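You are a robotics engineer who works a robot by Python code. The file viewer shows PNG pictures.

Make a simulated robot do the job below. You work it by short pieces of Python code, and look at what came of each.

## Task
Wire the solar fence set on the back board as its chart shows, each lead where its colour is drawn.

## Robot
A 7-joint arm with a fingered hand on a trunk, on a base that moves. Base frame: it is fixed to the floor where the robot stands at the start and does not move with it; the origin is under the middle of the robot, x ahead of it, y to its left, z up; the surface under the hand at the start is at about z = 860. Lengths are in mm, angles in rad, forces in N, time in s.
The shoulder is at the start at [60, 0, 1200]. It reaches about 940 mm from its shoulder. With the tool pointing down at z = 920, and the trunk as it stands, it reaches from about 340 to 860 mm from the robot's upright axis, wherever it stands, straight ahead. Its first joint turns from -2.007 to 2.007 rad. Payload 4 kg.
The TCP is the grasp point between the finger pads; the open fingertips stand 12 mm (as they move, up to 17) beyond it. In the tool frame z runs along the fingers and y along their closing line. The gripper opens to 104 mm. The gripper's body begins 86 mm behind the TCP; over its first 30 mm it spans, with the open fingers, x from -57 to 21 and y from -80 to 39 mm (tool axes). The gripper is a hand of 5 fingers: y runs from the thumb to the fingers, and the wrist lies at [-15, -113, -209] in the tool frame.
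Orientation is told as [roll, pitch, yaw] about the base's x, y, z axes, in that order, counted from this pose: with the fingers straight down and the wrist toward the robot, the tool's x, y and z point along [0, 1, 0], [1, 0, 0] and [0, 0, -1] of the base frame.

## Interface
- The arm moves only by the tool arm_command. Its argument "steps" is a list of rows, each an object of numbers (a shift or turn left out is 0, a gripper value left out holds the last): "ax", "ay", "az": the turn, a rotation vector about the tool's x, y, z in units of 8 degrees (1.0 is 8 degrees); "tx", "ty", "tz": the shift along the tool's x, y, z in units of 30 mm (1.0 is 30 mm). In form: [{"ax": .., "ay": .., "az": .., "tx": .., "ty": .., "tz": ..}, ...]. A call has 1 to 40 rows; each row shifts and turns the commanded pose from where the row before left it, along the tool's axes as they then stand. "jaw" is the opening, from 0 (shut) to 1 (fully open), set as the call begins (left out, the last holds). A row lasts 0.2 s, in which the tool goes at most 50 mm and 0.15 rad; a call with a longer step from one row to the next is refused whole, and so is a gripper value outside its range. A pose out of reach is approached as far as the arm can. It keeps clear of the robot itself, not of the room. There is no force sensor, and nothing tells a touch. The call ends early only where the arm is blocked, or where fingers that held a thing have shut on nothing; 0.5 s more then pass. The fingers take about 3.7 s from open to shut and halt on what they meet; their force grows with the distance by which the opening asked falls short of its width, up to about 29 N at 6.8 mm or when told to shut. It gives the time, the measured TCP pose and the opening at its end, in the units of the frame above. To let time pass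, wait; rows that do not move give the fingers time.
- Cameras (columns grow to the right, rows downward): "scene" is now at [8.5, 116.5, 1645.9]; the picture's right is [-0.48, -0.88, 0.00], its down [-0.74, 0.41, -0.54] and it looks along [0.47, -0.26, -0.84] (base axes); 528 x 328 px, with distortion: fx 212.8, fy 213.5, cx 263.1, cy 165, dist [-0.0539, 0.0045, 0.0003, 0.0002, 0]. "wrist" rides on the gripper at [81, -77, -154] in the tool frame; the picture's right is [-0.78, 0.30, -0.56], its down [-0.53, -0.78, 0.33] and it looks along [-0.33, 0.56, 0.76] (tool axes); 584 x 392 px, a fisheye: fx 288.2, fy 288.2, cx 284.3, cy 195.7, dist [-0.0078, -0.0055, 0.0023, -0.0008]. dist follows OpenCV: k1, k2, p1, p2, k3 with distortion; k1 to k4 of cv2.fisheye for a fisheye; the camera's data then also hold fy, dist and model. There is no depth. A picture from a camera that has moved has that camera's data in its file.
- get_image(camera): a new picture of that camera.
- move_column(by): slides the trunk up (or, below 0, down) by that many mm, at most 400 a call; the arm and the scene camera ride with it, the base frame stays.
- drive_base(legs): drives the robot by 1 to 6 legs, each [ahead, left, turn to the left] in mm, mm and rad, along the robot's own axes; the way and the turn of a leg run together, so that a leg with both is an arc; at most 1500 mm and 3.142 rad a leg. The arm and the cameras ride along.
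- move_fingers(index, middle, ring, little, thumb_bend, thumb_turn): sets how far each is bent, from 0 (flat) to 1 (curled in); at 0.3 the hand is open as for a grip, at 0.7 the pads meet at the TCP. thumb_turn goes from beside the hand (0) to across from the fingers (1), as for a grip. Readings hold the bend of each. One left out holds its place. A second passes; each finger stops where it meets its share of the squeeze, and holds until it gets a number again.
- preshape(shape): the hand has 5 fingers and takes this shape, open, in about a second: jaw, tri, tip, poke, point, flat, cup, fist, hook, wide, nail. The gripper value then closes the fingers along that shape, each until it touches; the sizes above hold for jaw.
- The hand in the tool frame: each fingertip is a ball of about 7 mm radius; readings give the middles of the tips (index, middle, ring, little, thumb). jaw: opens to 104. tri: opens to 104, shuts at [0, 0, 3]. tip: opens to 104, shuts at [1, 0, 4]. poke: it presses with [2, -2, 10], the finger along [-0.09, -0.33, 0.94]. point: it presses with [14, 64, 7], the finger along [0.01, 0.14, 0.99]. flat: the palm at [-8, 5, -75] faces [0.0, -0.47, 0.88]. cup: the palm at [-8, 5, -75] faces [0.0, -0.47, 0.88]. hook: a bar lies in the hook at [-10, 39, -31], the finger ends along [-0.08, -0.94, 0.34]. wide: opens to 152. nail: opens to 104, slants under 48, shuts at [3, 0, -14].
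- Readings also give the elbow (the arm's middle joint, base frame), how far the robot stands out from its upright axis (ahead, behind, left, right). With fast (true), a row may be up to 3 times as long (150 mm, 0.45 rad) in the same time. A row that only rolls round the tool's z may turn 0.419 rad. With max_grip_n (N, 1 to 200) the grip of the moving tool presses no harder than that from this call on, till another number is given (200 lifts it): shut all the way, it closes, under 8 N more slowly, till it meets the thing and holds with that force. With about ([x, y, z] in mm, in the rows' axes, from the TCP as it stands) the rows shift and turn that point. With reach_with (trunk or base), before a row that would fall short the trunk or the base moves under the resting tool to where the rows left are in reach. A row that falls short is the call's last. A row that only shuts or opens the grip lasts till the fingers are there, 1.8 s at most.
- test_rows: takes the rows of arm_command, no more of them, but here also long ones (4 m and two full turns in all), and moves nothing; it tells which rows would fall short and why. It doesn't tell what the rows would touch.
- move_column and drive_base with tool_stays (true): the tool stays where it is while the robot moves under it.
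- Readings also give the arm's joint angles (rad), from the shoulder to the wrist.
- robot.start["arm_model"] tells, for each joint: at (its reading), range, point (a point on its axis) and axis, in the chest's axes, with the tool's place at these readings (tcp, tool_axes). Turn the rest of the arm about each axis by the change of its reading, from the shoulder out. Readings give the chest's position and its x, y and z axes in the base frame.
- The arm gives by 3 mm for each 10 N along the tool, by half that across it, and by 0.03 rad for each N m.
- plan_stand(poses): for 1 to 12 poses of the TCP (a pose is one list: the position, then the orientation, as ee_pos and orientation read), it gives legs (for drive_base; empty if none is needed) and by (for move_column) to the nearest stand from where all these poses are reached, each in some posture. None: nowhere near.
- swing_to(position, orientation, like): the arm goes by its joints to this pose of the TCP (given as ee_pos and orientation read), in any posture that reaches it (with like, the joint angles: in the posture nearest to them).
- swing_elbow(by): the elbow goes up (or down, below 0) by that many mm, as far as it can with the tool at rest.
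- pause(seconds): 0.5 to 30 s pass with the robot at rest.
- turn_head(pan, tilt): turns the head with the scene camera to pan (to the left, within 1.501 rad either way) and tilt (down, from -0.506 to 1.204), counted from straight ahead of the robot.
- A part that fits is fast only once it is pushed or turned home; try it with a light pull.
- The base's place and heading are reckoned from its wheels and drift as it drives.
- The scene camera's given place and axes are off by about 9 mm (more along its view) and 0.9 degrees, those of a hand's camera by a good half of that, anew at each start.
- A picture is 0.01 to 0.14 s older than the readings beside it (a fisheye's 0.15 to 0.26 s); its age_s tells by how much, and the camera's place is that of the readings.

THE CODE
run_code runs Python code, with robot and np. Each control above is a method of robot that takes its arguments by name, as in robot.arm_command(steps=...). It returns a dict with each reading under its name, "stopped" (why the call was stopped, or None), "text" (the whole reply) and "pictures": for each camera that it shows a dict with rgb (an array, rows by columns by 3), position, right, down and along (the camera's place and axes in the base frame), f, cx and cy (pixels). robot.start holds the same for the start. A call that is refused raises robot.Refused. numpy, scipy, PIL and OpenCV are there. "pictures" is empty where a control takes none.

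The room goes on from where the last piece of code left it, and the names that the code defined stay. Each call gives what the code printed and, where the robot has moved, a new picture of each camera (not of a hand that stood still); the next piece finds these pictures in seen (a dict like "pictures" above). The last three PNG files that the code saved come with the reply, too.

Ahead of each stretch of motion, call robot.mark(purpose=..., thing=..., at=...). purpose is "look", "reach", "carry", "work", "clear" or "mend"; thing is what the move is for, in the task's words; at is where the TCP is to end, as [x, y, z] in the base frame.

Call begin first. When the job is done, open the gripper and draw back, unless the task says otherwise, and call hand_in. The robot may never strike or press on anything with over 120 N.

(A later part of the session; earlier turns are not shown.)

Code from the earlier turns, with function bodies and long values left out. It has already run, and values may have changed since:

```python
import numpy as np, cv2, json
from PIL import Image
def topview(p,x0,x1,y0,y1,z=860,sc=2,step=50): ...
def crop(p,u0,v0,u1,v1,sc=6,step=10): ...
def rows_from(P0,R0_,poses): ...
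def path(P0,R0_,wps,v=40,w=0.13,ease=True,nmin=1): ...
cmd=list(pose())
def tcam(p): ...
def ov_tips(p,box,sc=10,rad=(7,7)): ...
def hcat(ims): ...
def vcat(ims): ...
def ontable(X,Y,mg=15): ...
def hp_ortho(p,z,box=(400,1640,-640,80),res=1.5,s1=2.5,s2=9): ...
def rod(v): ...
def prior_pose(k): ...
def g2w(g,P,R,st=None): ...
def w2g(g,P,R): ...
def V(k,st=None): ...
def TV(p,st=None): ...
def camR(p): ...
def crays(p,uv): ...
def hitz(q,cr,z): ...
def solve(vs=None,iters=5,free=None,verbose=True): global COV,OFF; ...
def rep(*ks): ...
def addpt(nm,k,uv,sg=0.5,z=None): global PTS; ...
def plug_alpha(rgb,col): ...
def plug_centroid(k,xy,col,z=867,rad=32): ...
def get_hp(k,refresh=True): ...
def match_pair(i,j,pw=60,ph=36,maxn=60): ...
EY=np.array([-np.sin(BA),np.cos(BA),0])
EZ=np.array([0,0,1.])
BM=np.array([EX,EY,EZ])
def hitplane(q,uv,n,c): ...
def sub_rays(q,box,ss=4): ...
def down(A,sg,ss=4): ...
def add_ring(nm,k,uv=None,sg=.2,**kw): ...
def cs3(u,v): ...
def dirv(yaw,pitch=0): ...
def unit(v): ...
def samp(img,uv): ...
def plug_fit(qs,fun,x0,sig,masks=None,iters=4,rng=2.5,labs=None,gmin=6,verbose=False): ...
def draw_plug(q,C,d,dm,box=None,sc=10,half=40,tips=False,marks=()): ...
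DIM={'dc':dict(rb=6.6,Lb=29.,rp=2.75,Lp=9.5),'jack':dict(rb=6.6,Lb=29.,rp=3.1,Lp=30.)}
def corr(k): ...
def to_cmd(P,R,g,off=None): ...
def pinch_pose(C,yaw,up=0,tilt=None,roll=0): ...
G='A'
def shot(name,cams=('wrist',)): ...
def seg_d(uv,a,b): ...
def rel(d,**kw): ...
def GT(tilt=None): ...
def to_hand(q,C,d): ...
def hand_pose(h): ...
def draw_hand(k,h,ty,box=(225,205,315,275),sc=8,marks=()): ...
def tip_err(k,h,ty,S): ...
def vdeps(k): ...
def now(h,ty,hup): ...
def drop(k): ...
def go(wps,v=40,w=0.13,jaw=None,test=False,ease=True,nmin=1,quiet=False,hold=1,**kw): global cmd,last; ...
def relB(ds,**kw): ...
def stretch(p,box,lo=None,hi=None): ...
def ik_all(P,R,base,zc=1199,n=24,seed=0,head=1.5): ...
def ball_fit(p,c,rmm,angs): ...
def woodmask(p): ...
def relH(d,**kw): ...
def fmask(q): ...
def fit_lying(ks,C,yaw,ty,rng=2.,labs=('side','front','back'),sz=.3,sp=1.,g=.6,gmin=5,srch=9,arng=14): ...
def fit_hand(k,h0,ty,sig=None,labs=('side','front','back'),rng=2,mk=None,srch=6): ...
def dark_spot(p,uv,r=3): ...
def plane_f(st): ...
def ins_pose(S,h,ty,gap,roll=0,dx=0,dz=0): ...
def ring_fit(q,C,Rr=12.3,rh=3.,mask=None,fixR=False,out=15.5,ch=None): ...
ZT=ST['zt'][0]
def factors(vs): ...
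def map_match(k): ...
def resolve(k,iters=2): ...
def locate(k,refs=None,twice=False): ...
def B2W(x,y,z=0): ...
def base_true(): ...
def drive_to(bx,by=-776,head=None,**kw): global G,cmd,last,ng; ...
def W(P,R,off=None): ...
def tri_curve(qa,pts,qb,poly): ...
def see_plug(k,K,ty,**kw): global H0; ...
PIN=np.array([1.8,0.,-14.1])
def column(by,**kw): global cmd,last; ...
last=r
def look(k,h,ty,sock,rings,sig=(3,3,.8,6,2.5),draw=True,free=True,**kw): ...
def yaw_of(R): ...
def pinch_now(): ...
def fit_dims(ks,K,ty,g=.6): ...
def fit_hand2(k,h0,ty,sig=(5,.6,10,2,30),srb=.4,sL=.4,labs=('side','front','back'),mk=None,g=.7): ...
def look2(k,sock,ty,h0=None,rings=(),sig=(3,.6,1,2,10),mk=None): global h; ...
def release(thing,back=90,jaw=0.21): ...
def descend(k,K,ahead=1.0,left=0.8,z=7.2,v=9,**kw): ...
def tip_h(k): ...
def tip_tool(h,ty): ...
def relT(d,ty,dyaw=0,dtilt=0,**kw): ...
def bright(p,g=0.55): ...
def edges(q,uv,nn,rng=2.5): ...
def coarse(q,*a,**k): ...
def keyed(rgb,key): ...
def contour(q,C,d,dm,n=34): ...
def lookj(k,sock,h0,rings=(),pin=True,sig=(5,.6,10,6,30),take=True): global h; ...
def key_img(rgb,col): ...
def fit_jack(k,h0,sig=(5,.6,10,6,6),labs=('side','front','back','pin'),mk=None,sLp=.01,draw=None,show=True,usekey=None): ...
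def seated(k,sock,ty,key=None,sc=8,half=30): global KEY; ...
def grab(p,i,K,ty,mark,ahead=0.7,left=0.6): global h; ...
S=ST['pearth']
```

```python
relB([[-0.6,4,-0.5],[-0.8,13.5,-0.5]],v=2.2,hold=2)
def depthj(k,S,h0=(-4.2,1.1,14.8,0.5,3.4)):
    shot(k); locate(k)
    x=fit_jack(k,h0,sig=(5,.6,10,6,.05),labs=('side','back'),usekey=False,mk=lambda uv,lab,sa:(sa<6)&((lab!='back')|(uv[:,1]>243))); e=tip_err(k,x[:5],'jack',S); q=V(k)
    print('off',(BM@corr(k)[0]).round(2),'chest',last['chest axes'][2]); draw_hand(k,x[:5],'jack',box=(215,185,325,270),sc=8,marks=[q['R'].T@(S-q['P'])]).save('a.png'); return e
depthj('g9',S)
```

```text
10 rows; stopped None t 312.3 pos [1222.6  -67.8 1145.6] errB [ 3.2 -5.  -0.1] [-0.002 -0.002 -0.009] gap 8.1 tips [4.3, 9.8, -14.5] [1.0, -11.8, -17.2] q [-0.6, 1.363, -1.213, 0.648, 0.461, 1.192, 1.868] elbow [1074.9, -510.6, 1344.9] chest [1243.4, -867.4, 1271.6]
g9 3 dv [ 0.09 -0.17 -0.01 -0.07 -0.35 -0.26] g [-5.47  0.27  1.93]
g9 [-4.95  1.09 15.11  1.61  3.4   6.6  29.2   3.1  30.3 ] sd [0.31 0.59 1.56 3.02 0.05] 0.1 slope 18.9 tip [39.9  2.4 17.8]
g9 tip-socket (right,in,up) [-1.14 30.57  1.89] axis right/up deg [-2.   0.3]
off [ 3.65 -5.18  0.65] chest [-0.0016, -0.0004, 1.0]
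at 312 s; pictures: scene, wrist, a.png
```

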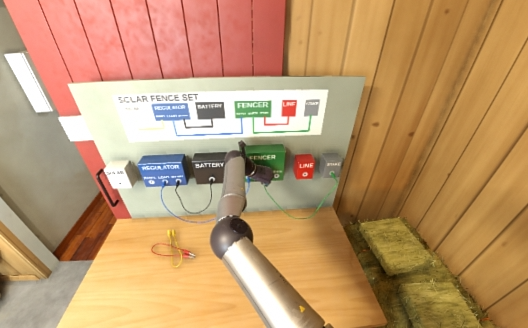

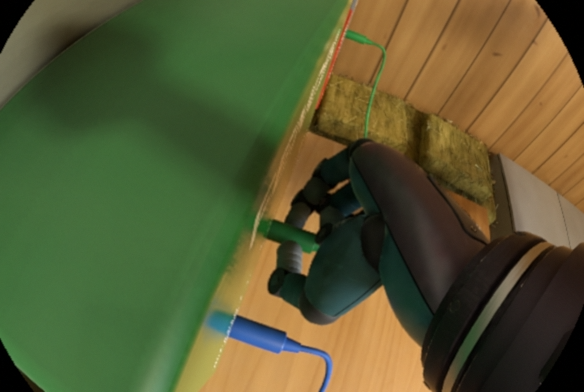

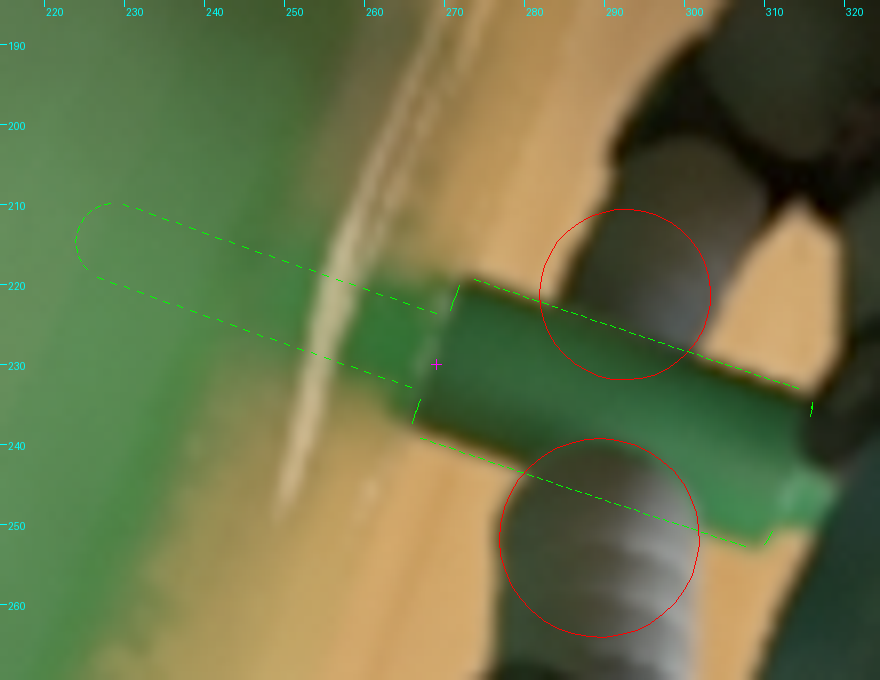

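```python
relB([[0.8,-9.5,0.6]],v=2.2,hold=2)
e=depthj('g10',S,(-3.2,1.1,14.8,0,3.4))
```

```text
8 rows; stopped None t 314.1 pos [1223.3  -69.9 1146.1] errB [ 3.3  2.4 -0.2] [-0.005 -0.002 -0.005] gap 7.3 tips [4.3, 9.8, -14.5] [2.2, -12.4, -16.0] q [-0.628, 1.347, -1.213, 0.702, 0.457, 1.166, 1.85] elbow [1071.2, -516.7, 1346.7] chest [1243.7, -862.8, 1272.0]
g10 3 dv [ 0.25  0.05 -0.18  0.53 -0.56  0.05] g [-5.38  0.37  2.05]
g10 [-3.26  1.09 14.71  1.15  3.4   6.59 29.2   3.1  30.3 ] sd [0.31 0.59 1.6  2.99 0.05] 0.11 slope 19.3 tip [41.6  2.  17.4]
g10 tip-socket (right,in,up) [-1.07 30.67  0.99] axis right/up deg [-1.9  0.2]
off [ 2.86  2.63 -0.28] chest [-0.0016, 0.0026, 1.0]
at 314 s; pictures: scene, wrist, a.png
```

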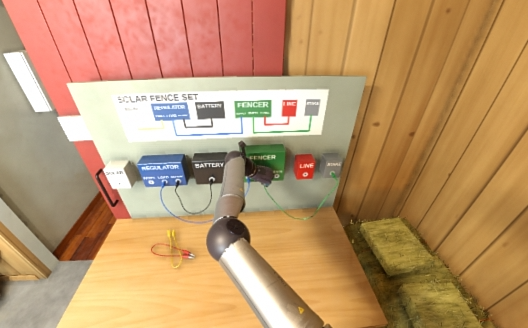

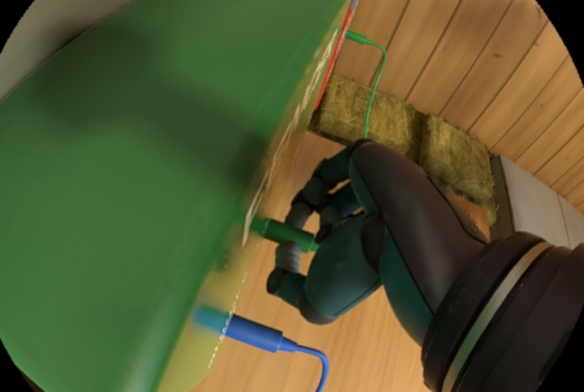

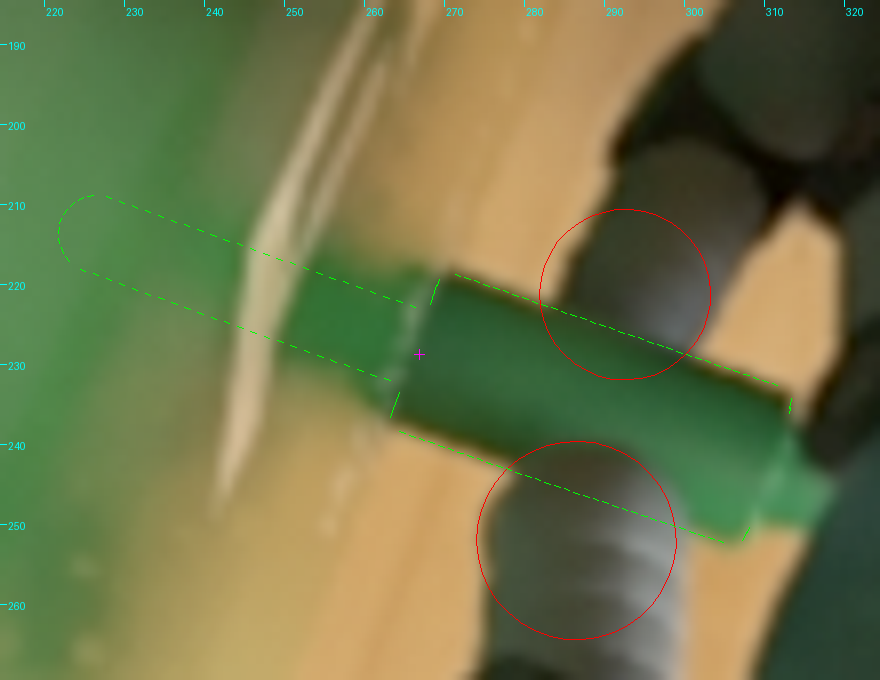

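```python
def release(thing,back=90,jaw=0.21,fwd=1.5):
    robot.mark(purpose='clear',thing=thing,at=[float(v) for v in cmd[0]-EY*back+EZ*26])
    relB([[0,fwd,0]],jaw=0.0,max_grip_n=1.5,hold=1,quiet=True)
    relB([[0,-0.5,4]],v=2,jaw=jaw,hold=1)
    relB([[0,-5,16],[0,-30,25],[0,-back,24]],v=22,hold=2)
release('green lead, second plug',back=105,jaw=0.19)
shot('g11',('scene','wrist')); locate('g11')
hcat([seated('g11','earth','jack'),seated('g11','supply','dcb')]).save('a.png')
topview(V('g11s'),600,1000,-330,20,z=864,sc=2.5).save('b.png')
crop(V('g3'),120,0,250,70,sc=10).save('c.png')
```

```text
5 rows; stopped None t 317.1 pos [1223.4  -71.2 1151.2] errB [3.5 0.1 0.9] [-0.004 -0.003 -0.002] gap 20.3 tips [3.2, 17.4, -14.8] [2.7, -17.1, -15.1] q [-0.625, 1.34, -1.213, 0.695, 0.454, 1.173, 1.847] elbow [1071.5, -514.2, 1349.9] chest [1243.4, -862.1, 1271.4]
10 rows; stopped None t 319.2 pos [1215.2 -175.7 1175. ] errB [3.  0.3 0.7] [-0.002  0.001 -0.002] gap 20.3 tips [3.2, 17.4, -14.8] [2.7, -17.1, -15.1] q [-0.969, 1.168, -1.279, 1.276, 0.435, 0.976, 1.744] elbow [999.0, -604.9, 1409.0] chest [1243.2, -862.6, 1271.0]
g11 19 dv [ 0.09  0.1  -0.09  0.58 -0.2  -0.54] g [-5.35  0.47  2.03]
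g11 earth ring shift [ 0.55 -0.06  0.19] dx,gap,yaw,pitch,L [-0.02  0.09  0.21 -0.35 28.98] [0.1  0.16 0.54 1.03 0.22] 0.13
g11 supply ring shift [0.54 0.1  0.1 ] dx,gap,yaw,pitch,L [-0.29  0.5   0.53 -0.16 29.2 ] [0.09 0.15 0.3  0.98 0.21] 0.24
at 319 s; pictures: scene, wrist, a.png, b.png, c.png
```

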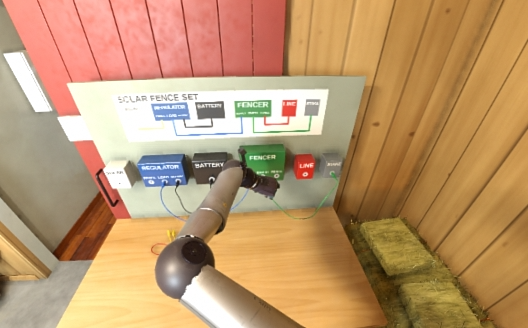

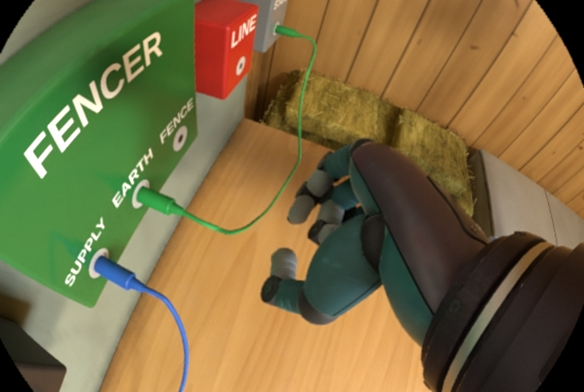

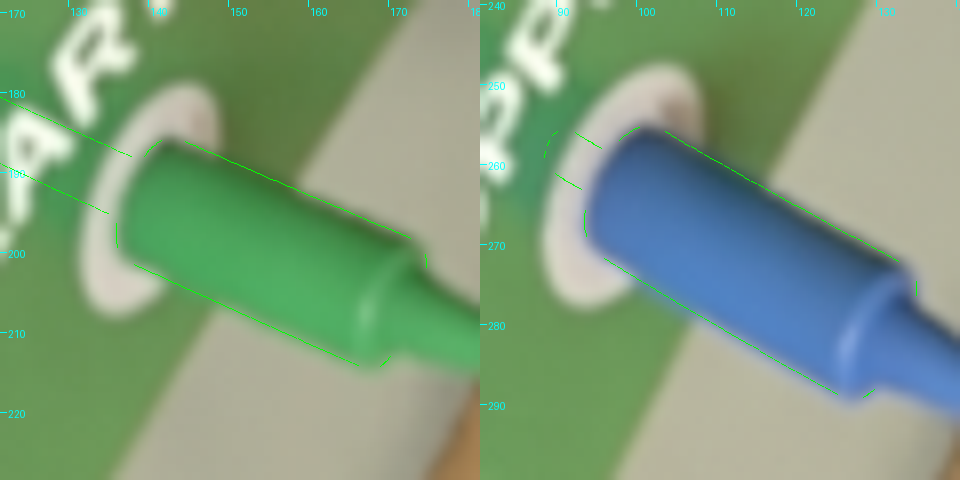

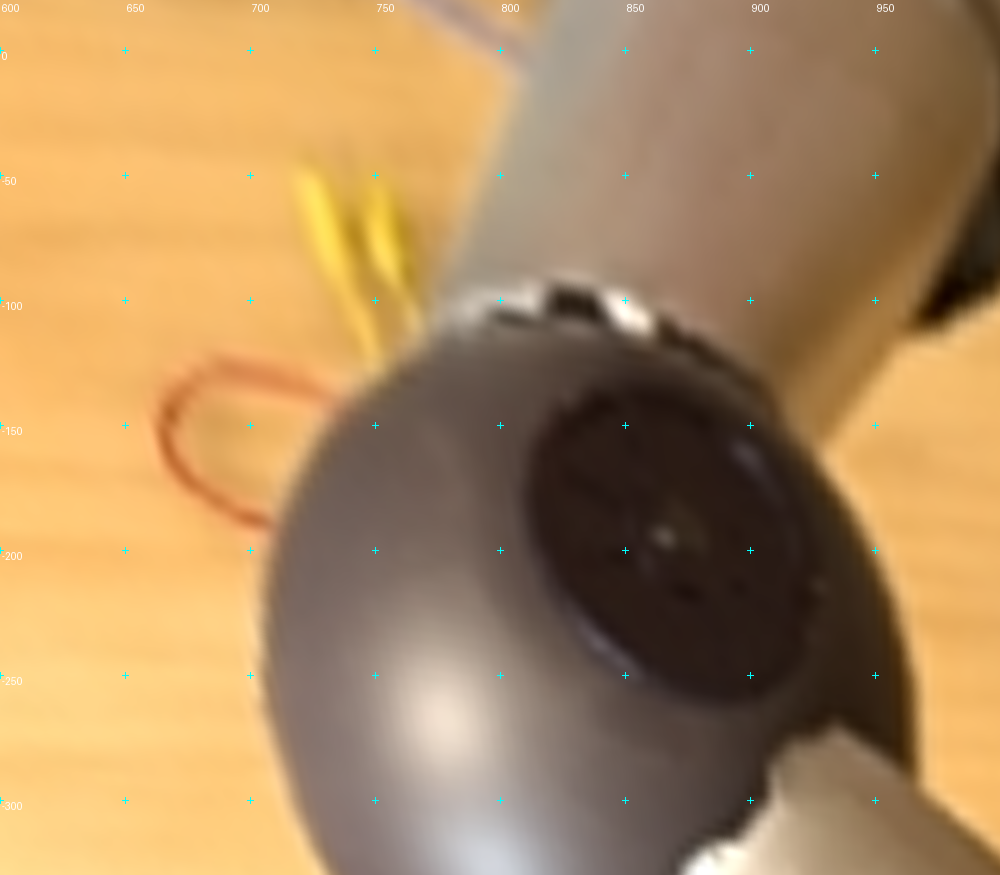

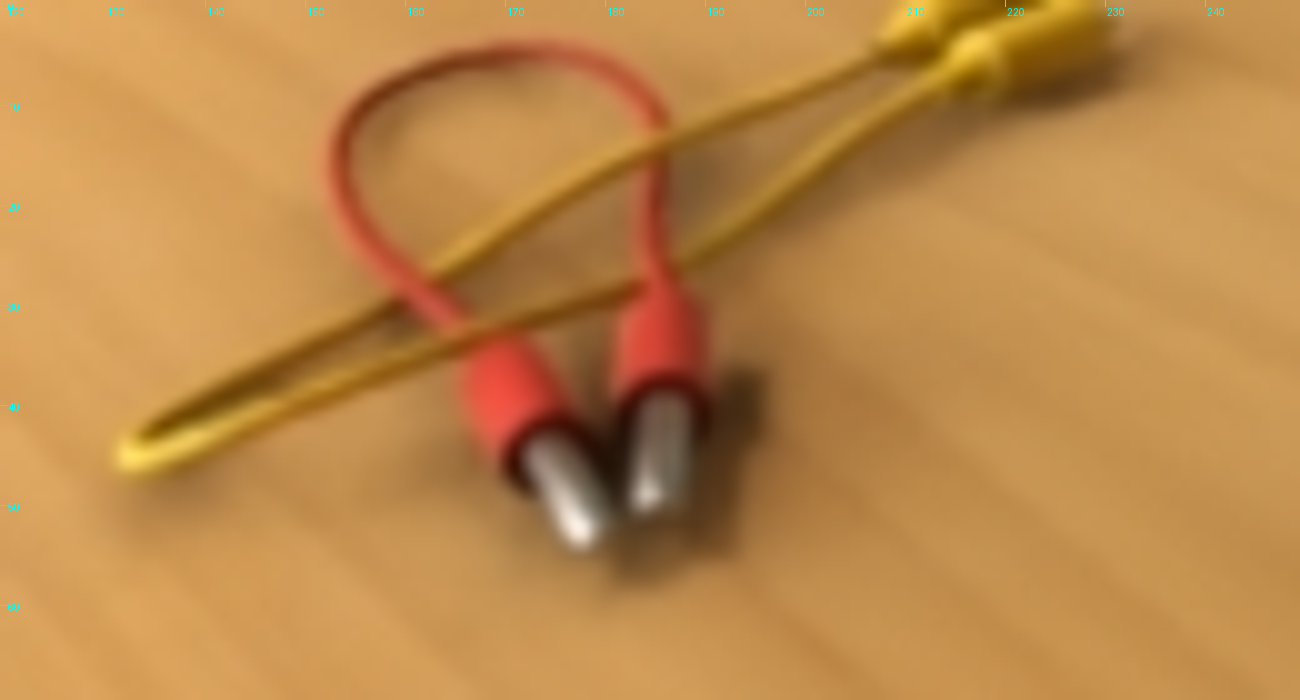

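```python
ims=[Image.fromarray(V(k)['rgb'].astype(np.uint8)).resize((730,490)) for k in ('c0','c1','c2','c5','c1s','b9s')]
vcat([hcat(ims[i:i+2]) for i in (0,2,4)]).save('a.png')
for k in ('b1','b8','b9','c1','c2','c3','c4','c5','c6','c7'):
    q=V(k); print(k,(BM@(q['P']+q['R']@PIN)).round(),round(yaw_of(q['R'])))
q=V('a1')
def plen(p): p=np.array(p,float); from scipy.interpolate import splprep,splev; t,_=splprep(p.T,s=0); a=np.array(splev(np.linspace(0,1,300),t)).T; return np.linalg.norm(np.diff(a,axis=0),axis=1).sum()
print('yellow',plen([(719,-42),(690,-74),(665,-103),(643,-148),(630,-182),(645,-204),(675,-190),(712,-143),(735,-100),(753,-70)]))
print('red',plen([(727,-160),(668,-101),(615,-80),(590,-95),(605,-126),(642,-149),(690,-174),(722,-190)]))
topview(V('a1'),500,900,-560,-330,z=863,sc=3).save('b.png')
```

```text
b1 [ 945. -254.  900.] -90
b8 [ 901. -340. 1159.] -122
b9 [ 987.  -25. 1161.] 84
c1 [ 977. -249. 1073.] -180
c2 [ 988. -156.  888.] -106
c3 [ 986. -155.  875.] -103
c4 [ 986. -156.  876.] -103
c5 [ 986. -148.  870.] -104
c6 [ 987. -148.  868.] -105
c7 [ 986. -147.  867.] -104
yellow 375.12905538260213
red 343.2411918621547
at 319 s; pictures: a.png, b.png
```

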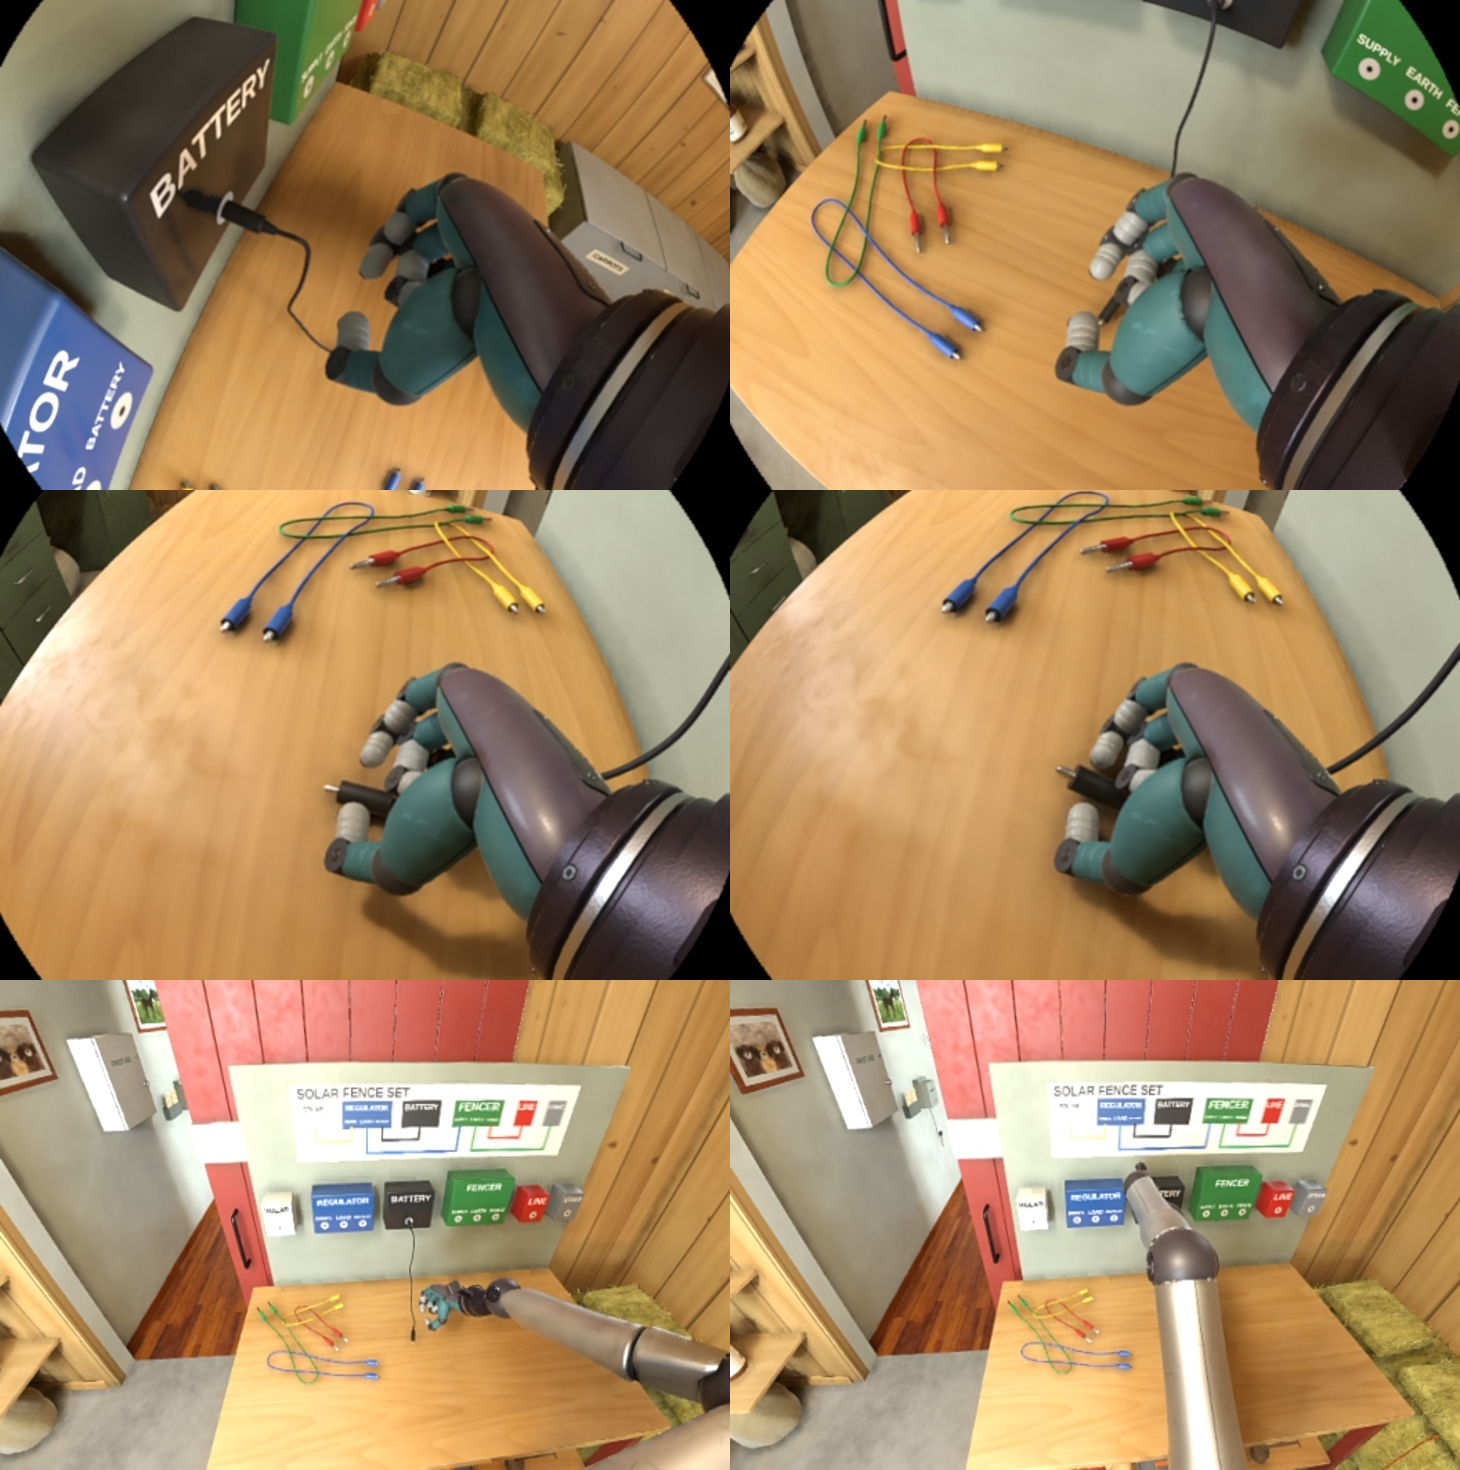

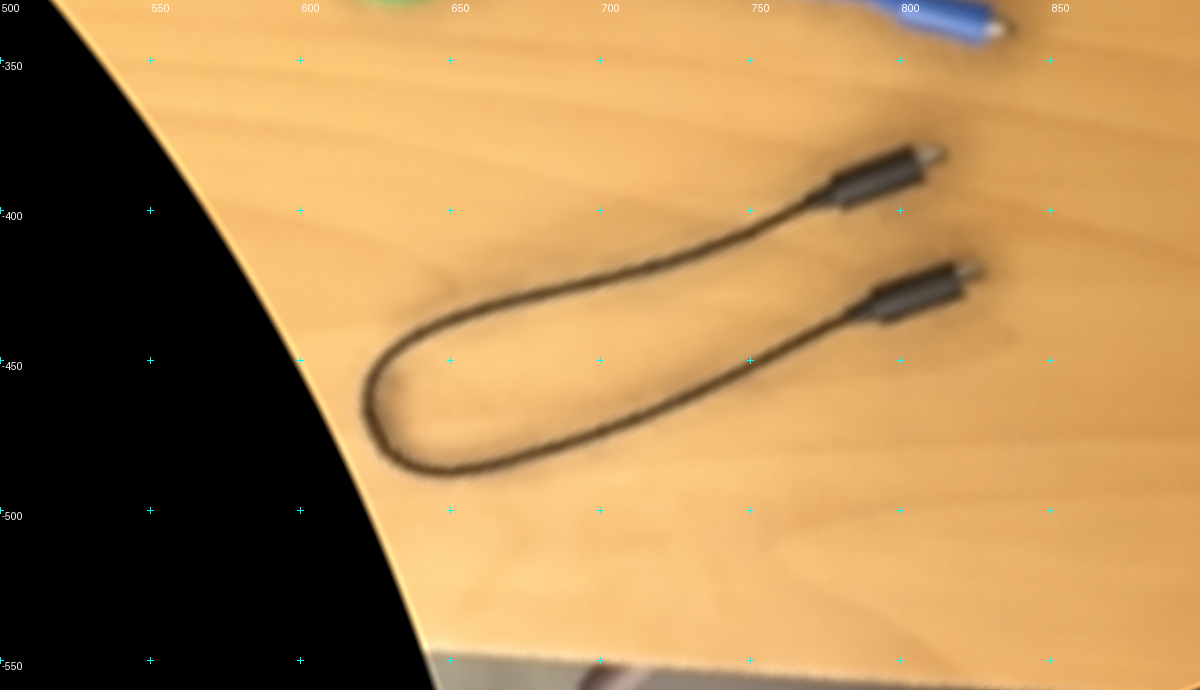

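```python
robot.mark(purpose='reach',thing='yellow lead, first plug',at=[732.,-68.,855.])
go([W(*pinch_pose(B2W(1350,-190,1120),104))],hold=0)
drive_to(662)
shot('h0',('scene','wrist')); locate('h0',twice=True)
print(BM@base_true()[0],np.degrees(base_true()[1]))
topview(V('h0'),620,920,-300,0,z=864,sc=3.4).save('a.png')
```

```text
7 rows; stopped None t 321.9 pos [1340.4 -282.5 1106.4] errB [ 2.3  0.6 -0.3] [ 0.     0.001 -0.002] gap 20.3 tips [3.2, 17.4, -14.8] [2.7, -17.1, -15.1] q [-0.801, 0.801, -0.951, 1.974, 0.442, 0.075, 1.203] elbow [1082.2, -619.6, 1515.7] chest [1243.5, -864.4, 1272.5]
leg [  1.717 637.515   0.   ] None [603.7, -822.4, 1.493] [700.3, -238.1, 1106.3]
h0 54 dv [ 0.02  0.01 -0.7   0.21  0.63  0.08] g [8.57 2.69 2.51]
[ 669.99 -773.25    0.  ] 85.68633210856912
at 325 s; pictures: scene, wrist, a.png
```

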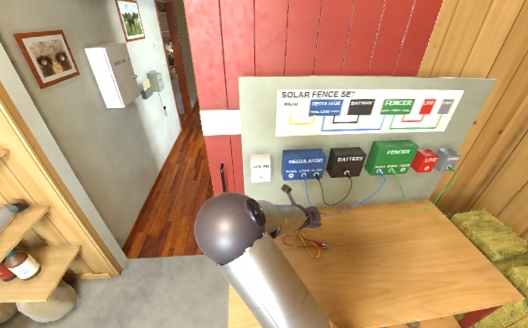

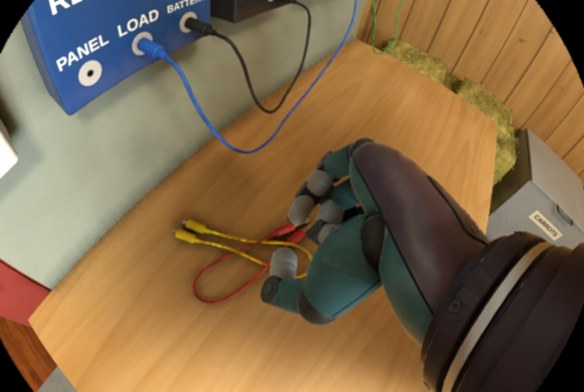

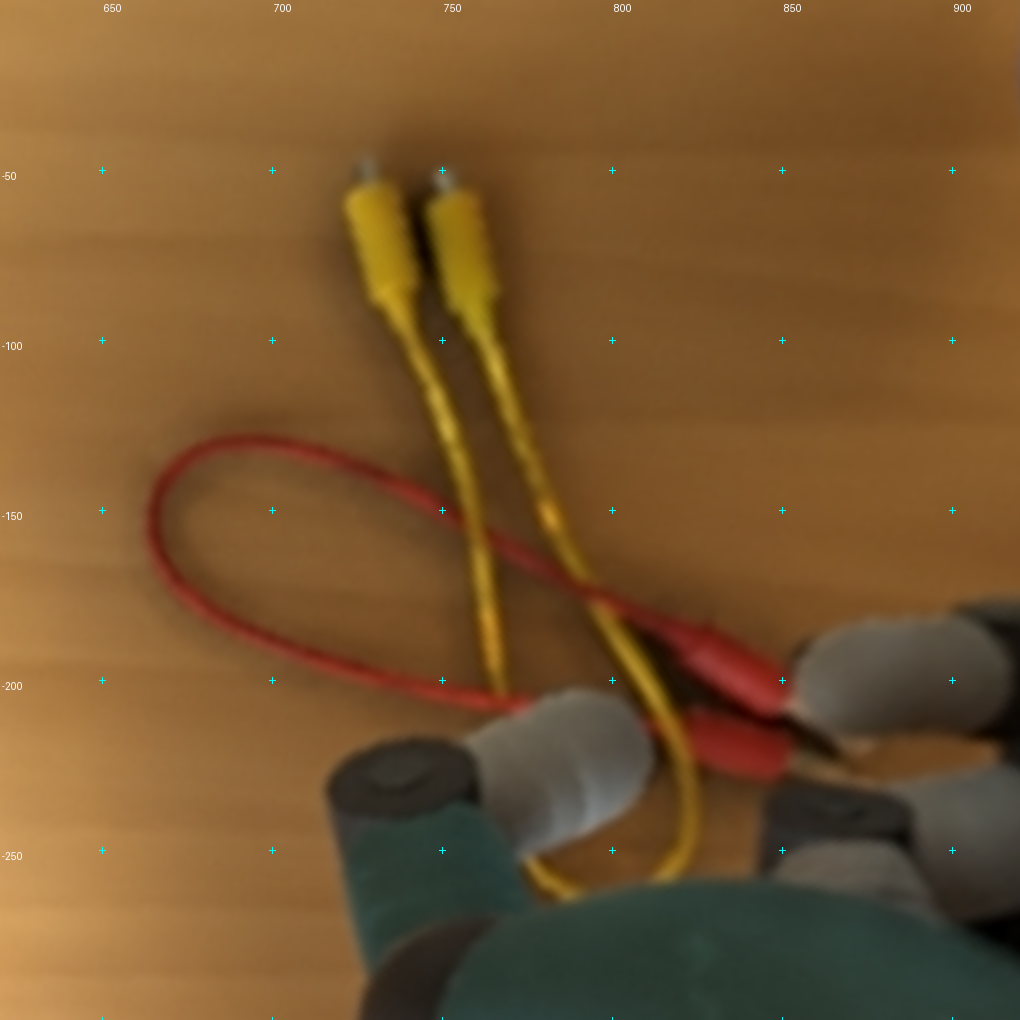

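```python
KEY='yellow'; DIM['dcy']=dict(DIM['dcb'])
K1=fit_lying(['h0'],(732,-71),103,'dcy',sz=.01,sp=.1,srch=3,arng=6); K2=fit_lying(['h0'],(756,-74),102,'dcy',sz=.01,sp=.1,srch=3,arng=6)
C=np.r_[K1[:2],ZT+12.3]+dirv(K1[3]+90)*1.5-dirv(K1[3])*1.0
wps=[W(*pinch_pose([725,-170,980],103,roll=-7)),W(*pinch_pose(C-dirv(103)*25,K1[3],up=45,roll=-13)),W(*pinch_pose(C,K1[3],up=16,roll=-14))]
t=go(wps+[W(*pinch_pose(C,K1[3],up=-3,roll=-14)),W(*pinch_pose(C+dirv(193)*25,K1[3],up=-8))],test=True,v=30)
if 'every row' in t['text']:
    go(wps,hold=2,v=30,jaw=0.13,max_grip_n=200)
    shot('h1',('scene','wrist')); locate('h1'); K2=fit_lying(['h1'],K2,K2[3],'dcy',sz=.01,sp=.1,srch=3,arng=6); K1=see_plug('h1',K1,'dcy',srch=3,arng=6)
```

```text
plug [732.05 -73.41 866.45 109.05  -0.  ] [0.14 0.25 0.01 0.88 0.1 ] 0.43
plug [754.28 -75.82 866.45 105.72   0.  ] [0.12 0.24 0.01 0.73 0.1 ] 0.21
15 every row is in reach

14 rows; stopped None t 328.8 pos [725.4 -72.9 874.2] errB [-0.2 -0.9 -1.1] [-0.006  0.005 -0.003] gap 12.8 tips [3.4, 13.7, -12.8] [1.6, -14.1, -15.3] q [-0.634, 1.812, -1.133, 1.152, 0.771, 0.129, 1.489] elbow [428.4, -472.5, 1188.7] chest [601.4, -817.8, 1272.3]
h1 40 dv [-1.17  0.61 -0.54  1.14  0.01  0.35] g [8.12 3.2  3.93]
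plug [754.81 -75.17 866.45 103.63  -0.  ] [0.08 0.18 0.01 0.67 0.1 ] 0.17
plug [734.45 -72.09 866.45 114.28  -0.  ] [0.12 0.17 0.01 0.62 0.1 ] 0.46
plug-pinch (fwd,left,up) [ -0.2  -1.1 -21.6] yaw 5.1 tip heights [29.9 24.6] chest [-0.001, 0.0021, 1.0]
at 329 s; pictures: scene, wrist, a.png
```

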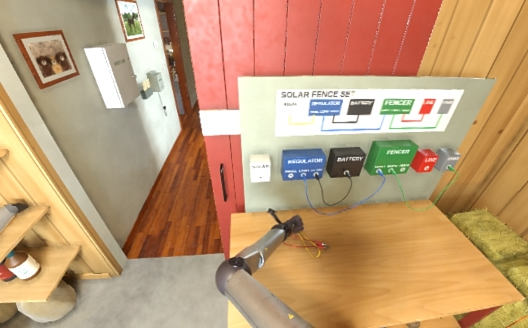

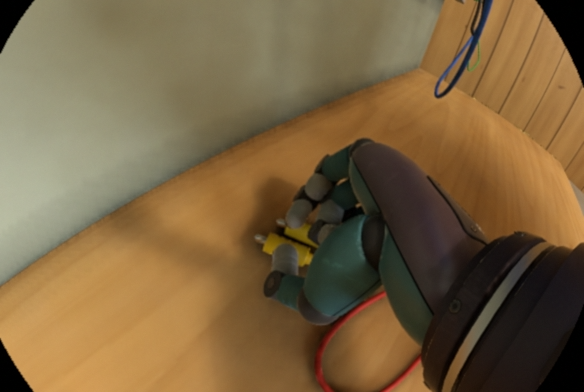

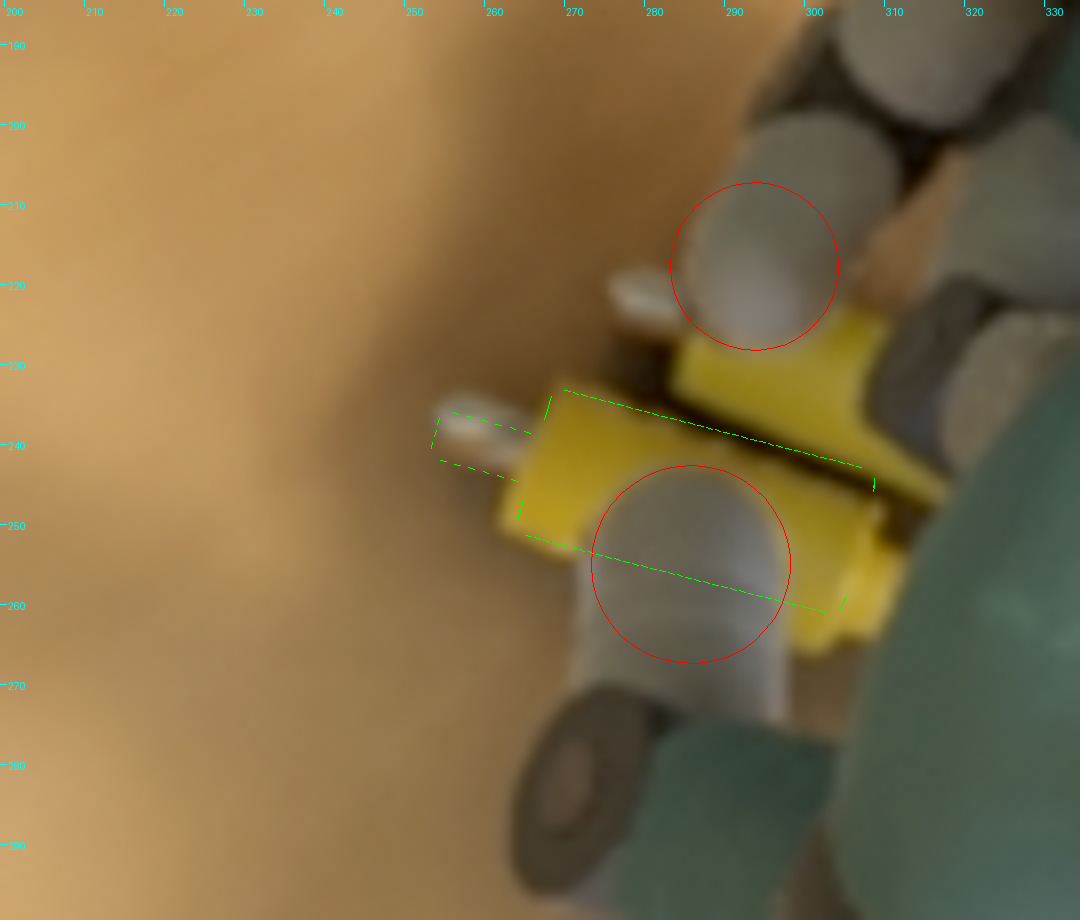

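```python
K1=see_plug('h1',np.array([732.0,-72.2,0,104.5,0]),'dcy',srch=0,rng=1.2)
q=V('h1'); print(K1,(K2[:2]-K1[:2])@dirv(K1[3]-90)[:2],(K2[:2]-K1[:2])@dirv(K1[3])[:2], corr('h1')[0])
```

```text
plug [733.21 -72.16 866.45 107.88  -0.  ] [0.09 0.18 0.01 0.52 0.1 ] 0.4
plug-pinch (fwd,left,up) [  0.1   0.1 -21.3] yaw -1.1 tip heights [29.9 24.6] chest [-0.001, 0.0021, 1.0]
[733.211 -72.162 866.447 107.876  -0.   ] 19.632684546173383 -9.49796431284048 [-0.476 -0.272 -1.295]
at 329 s; pictures: a.png
```

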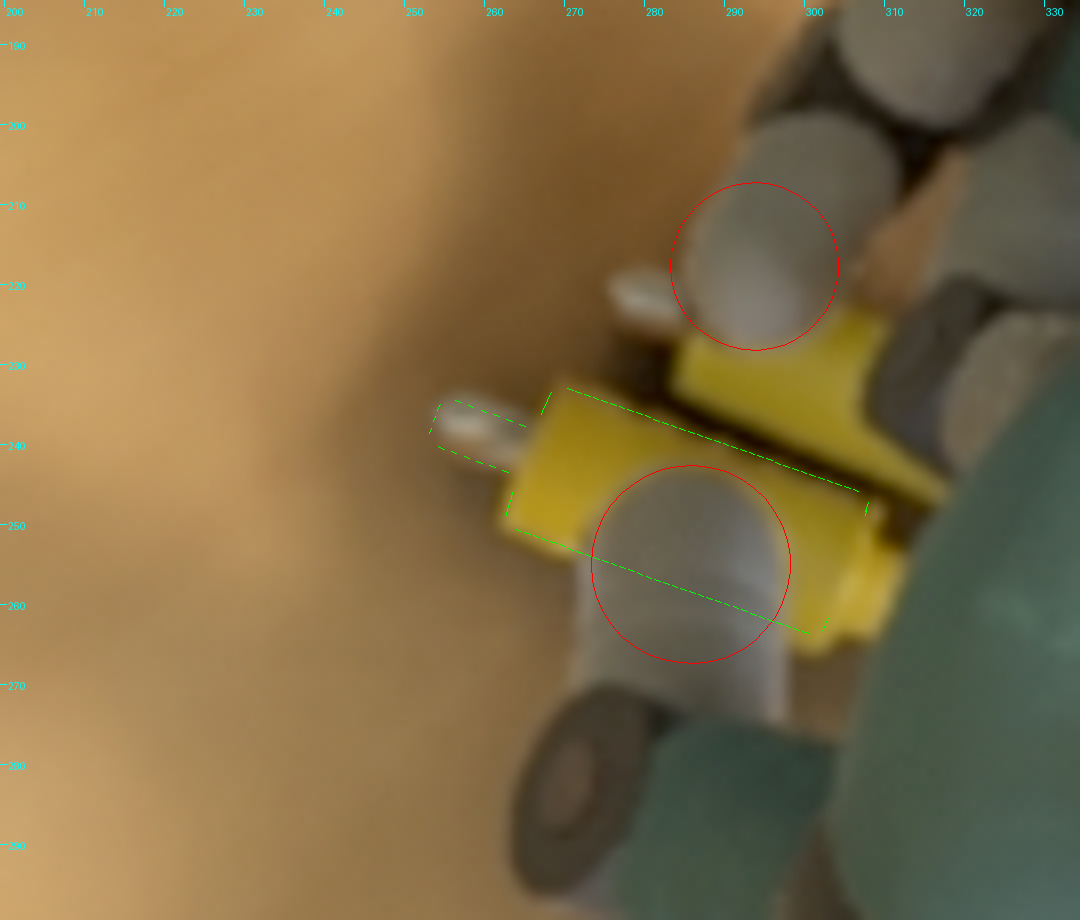

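```python
K1=np.array([732.4,-72.3,ZT+6.5,105.5,0]); off=corr('h1')
C=np.r_[K1[:2],ZT+13.2]+dirv(K1[3]+90)*2.6-dirv(K1[3])*1.0
go([W(*pinch_pose(C,K1[3],roll=-14),off=off)],v=6,hold=2)
shot('h2'); locate('h2'); K=see_plug('h2',K1,'dcy',srch=0,rng=1.2)
```

```text
6 rows; stopped None t 330.2 pos [724.6 -72.7 860.2] errB [-2.5 -1.2 -1.3] [-0.001  0.006  0.001] gap 12.9 tips [3.4, 13.7, -12.8] [1.6, -14.1, -15.3] q [-0.656, 1.913, -1.251, 1.086, 0.808, 0.248, 1.628] elbow [428.0, -480.4, 1153.5] chest [601.4, -817.8, 1272.3]
h2 38 dv [-0.65  0.73  0.62  2.5  -1.18  1.32] g [8.26 3.49 4.74]
plug [731.71 -72.04 866.45 104.77  -0.  ] [0.12 0.15 0.01 0.74 0.1 ] 0.52
plug-pinch (fwd,left,up) [-0.9 -2.4 -9.2] yaw -0.9 tip heights [17.6 12.2] chest [-0.0011, 0.0021, 1.0]
at 330 s; pictures: scene, wrist, a.png
```

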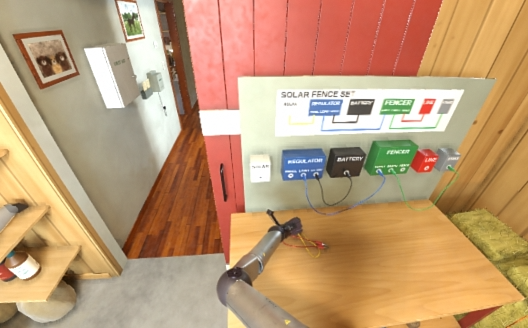

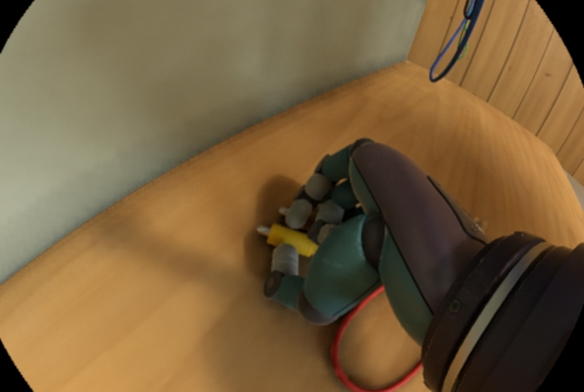

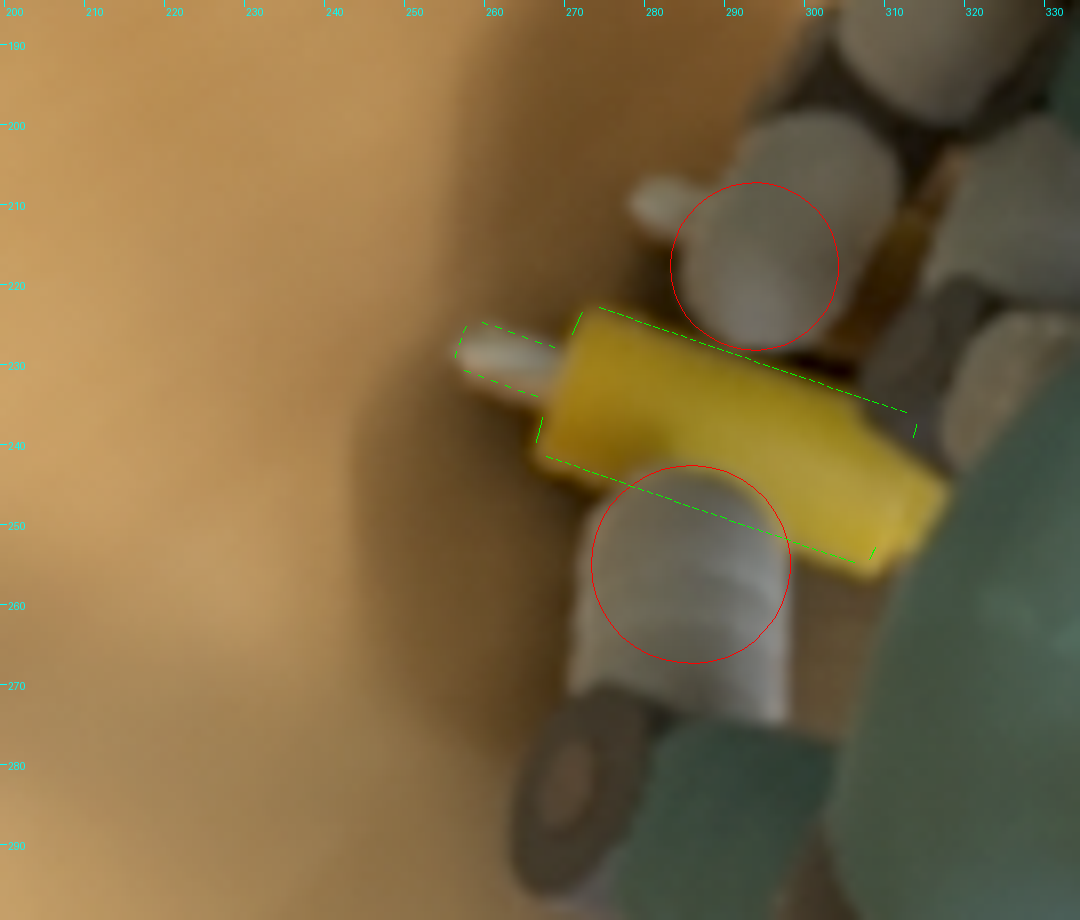

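```python
L_=w2g(G,np.zeros(3),np.eye(3))[1]@dirv(K1[3]+90); F_=w2g(G,np.zeros(3),np.eye(3))[1]@dirv(K1[3])
rel(-F_*1.3+[0,0,-2.4],v=1.5,hold=1)
rel([0,0,-0.6],jaw=0.0,max_grip_n=5,hold=3)
shot('h3'); locate('h3'); K=see_plug('h3',K1,'dcy',srch=0,rng=1.5); a=Image.open('a.png').copy()
if last['finger_gap']>4:
    robot.mark(purpose='work',thing='yellow lead, first plug, away from its neighbour',at=[float(v) for v in cmd[0]+L_*25+F_*4])
    go([(cmd[0]+L_*8+F_*1.5+[0,0,-0.5],cmd[1]),(cmd[0]+L_*25+F_*4+[0,0,-0.8],cmd[1])],v=5,hold=2)
    shot('h4'); locate('h4'); Kn=K.copy(); Kn[:3]+=dirv(K1[3]+90)*25+dirv(K1[3])*4; K=see_plug('h4',Kn,'dcy',srch=3,arng=8)
    a.save('b.png')
```

```text
5 rows; stopped None t 331.3 pos [725.8 -72.4 860.8] errB [-1.8  0.4  1.7] [-0.003  0.005 -0.001] gap 12.9 tips [3.4, 13.7, -12.8] [1.6, -14.1, -15.3] q [-0.656, 1.915, -1.25, 1.087, 0.808, 0.244, 1.628] elbow [427.3, -484.1, 1153.3] chest [601.4, -817.9, 1272.3]
4 rows; stopped None t 332.7 pos [725.1 -71.7 860.5] errB [-2.6  1.   2. ] [-0.003  0.005 -0.001] gap 8.6 tips [4.0, 11.2, -13.3] [3.2, -14.2, -14.7] q [-0.656, 1.916, -1.251, 1.086, 0.808, 0.246, 1.632] elbow [428.3, -485.1, 1153.4] chest [601.3, -818.0, 1272.3]
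h3 36 dv [-0.57 -0.91 -1.39 -0.83 -0.53 -1.02] g [7.86 3.2  4.47]
plug [729.19 -72.24 866.45 115.77   0.  ] [0.15 0.16 0.01 0.92 0.1 ] 0.33
plug-pinch (fwd,left,up) [ 0.6 -2.1 -6.7] yaw 9.9 tip heights [15.2  9.9] chest [-0.0011, 0.002, 1.0]
9 rows; stopped None t 334.6 pos [701.3 -76.1 859.1] errB [-1.1 -0.6  1.4] [-0.003  0.005  0.001] gap 8.6 tips [4.0, 11.2, -13.3] [3.2, -14.2, -14.7] q [-0.705, 1.915, -1.246, 1.094, 0.745, 0.274, 1.714] elbow [414.1, -494.1, 1153.0] chest [601.4, -818.1, 1272.2]
h4 37 dv [-0.5   0.47  0.15 -0.13  0.96 -1.86] g [7.38 3.39 4.01]
plug [703.18 -75.43 866.45 106.06  -0.  ] [0.12 0.19 0.01 0.63 0.1 ] 0.46
plug-pinch (fwd,left,up) [-0.4 -0.9 -6.1] yaw 0.5 tip heights [14.9  9.6] chest [-0.0011, 0.0019, 1.0]
at 335 s; pictures: scene, wrist, a.png, b.png
```

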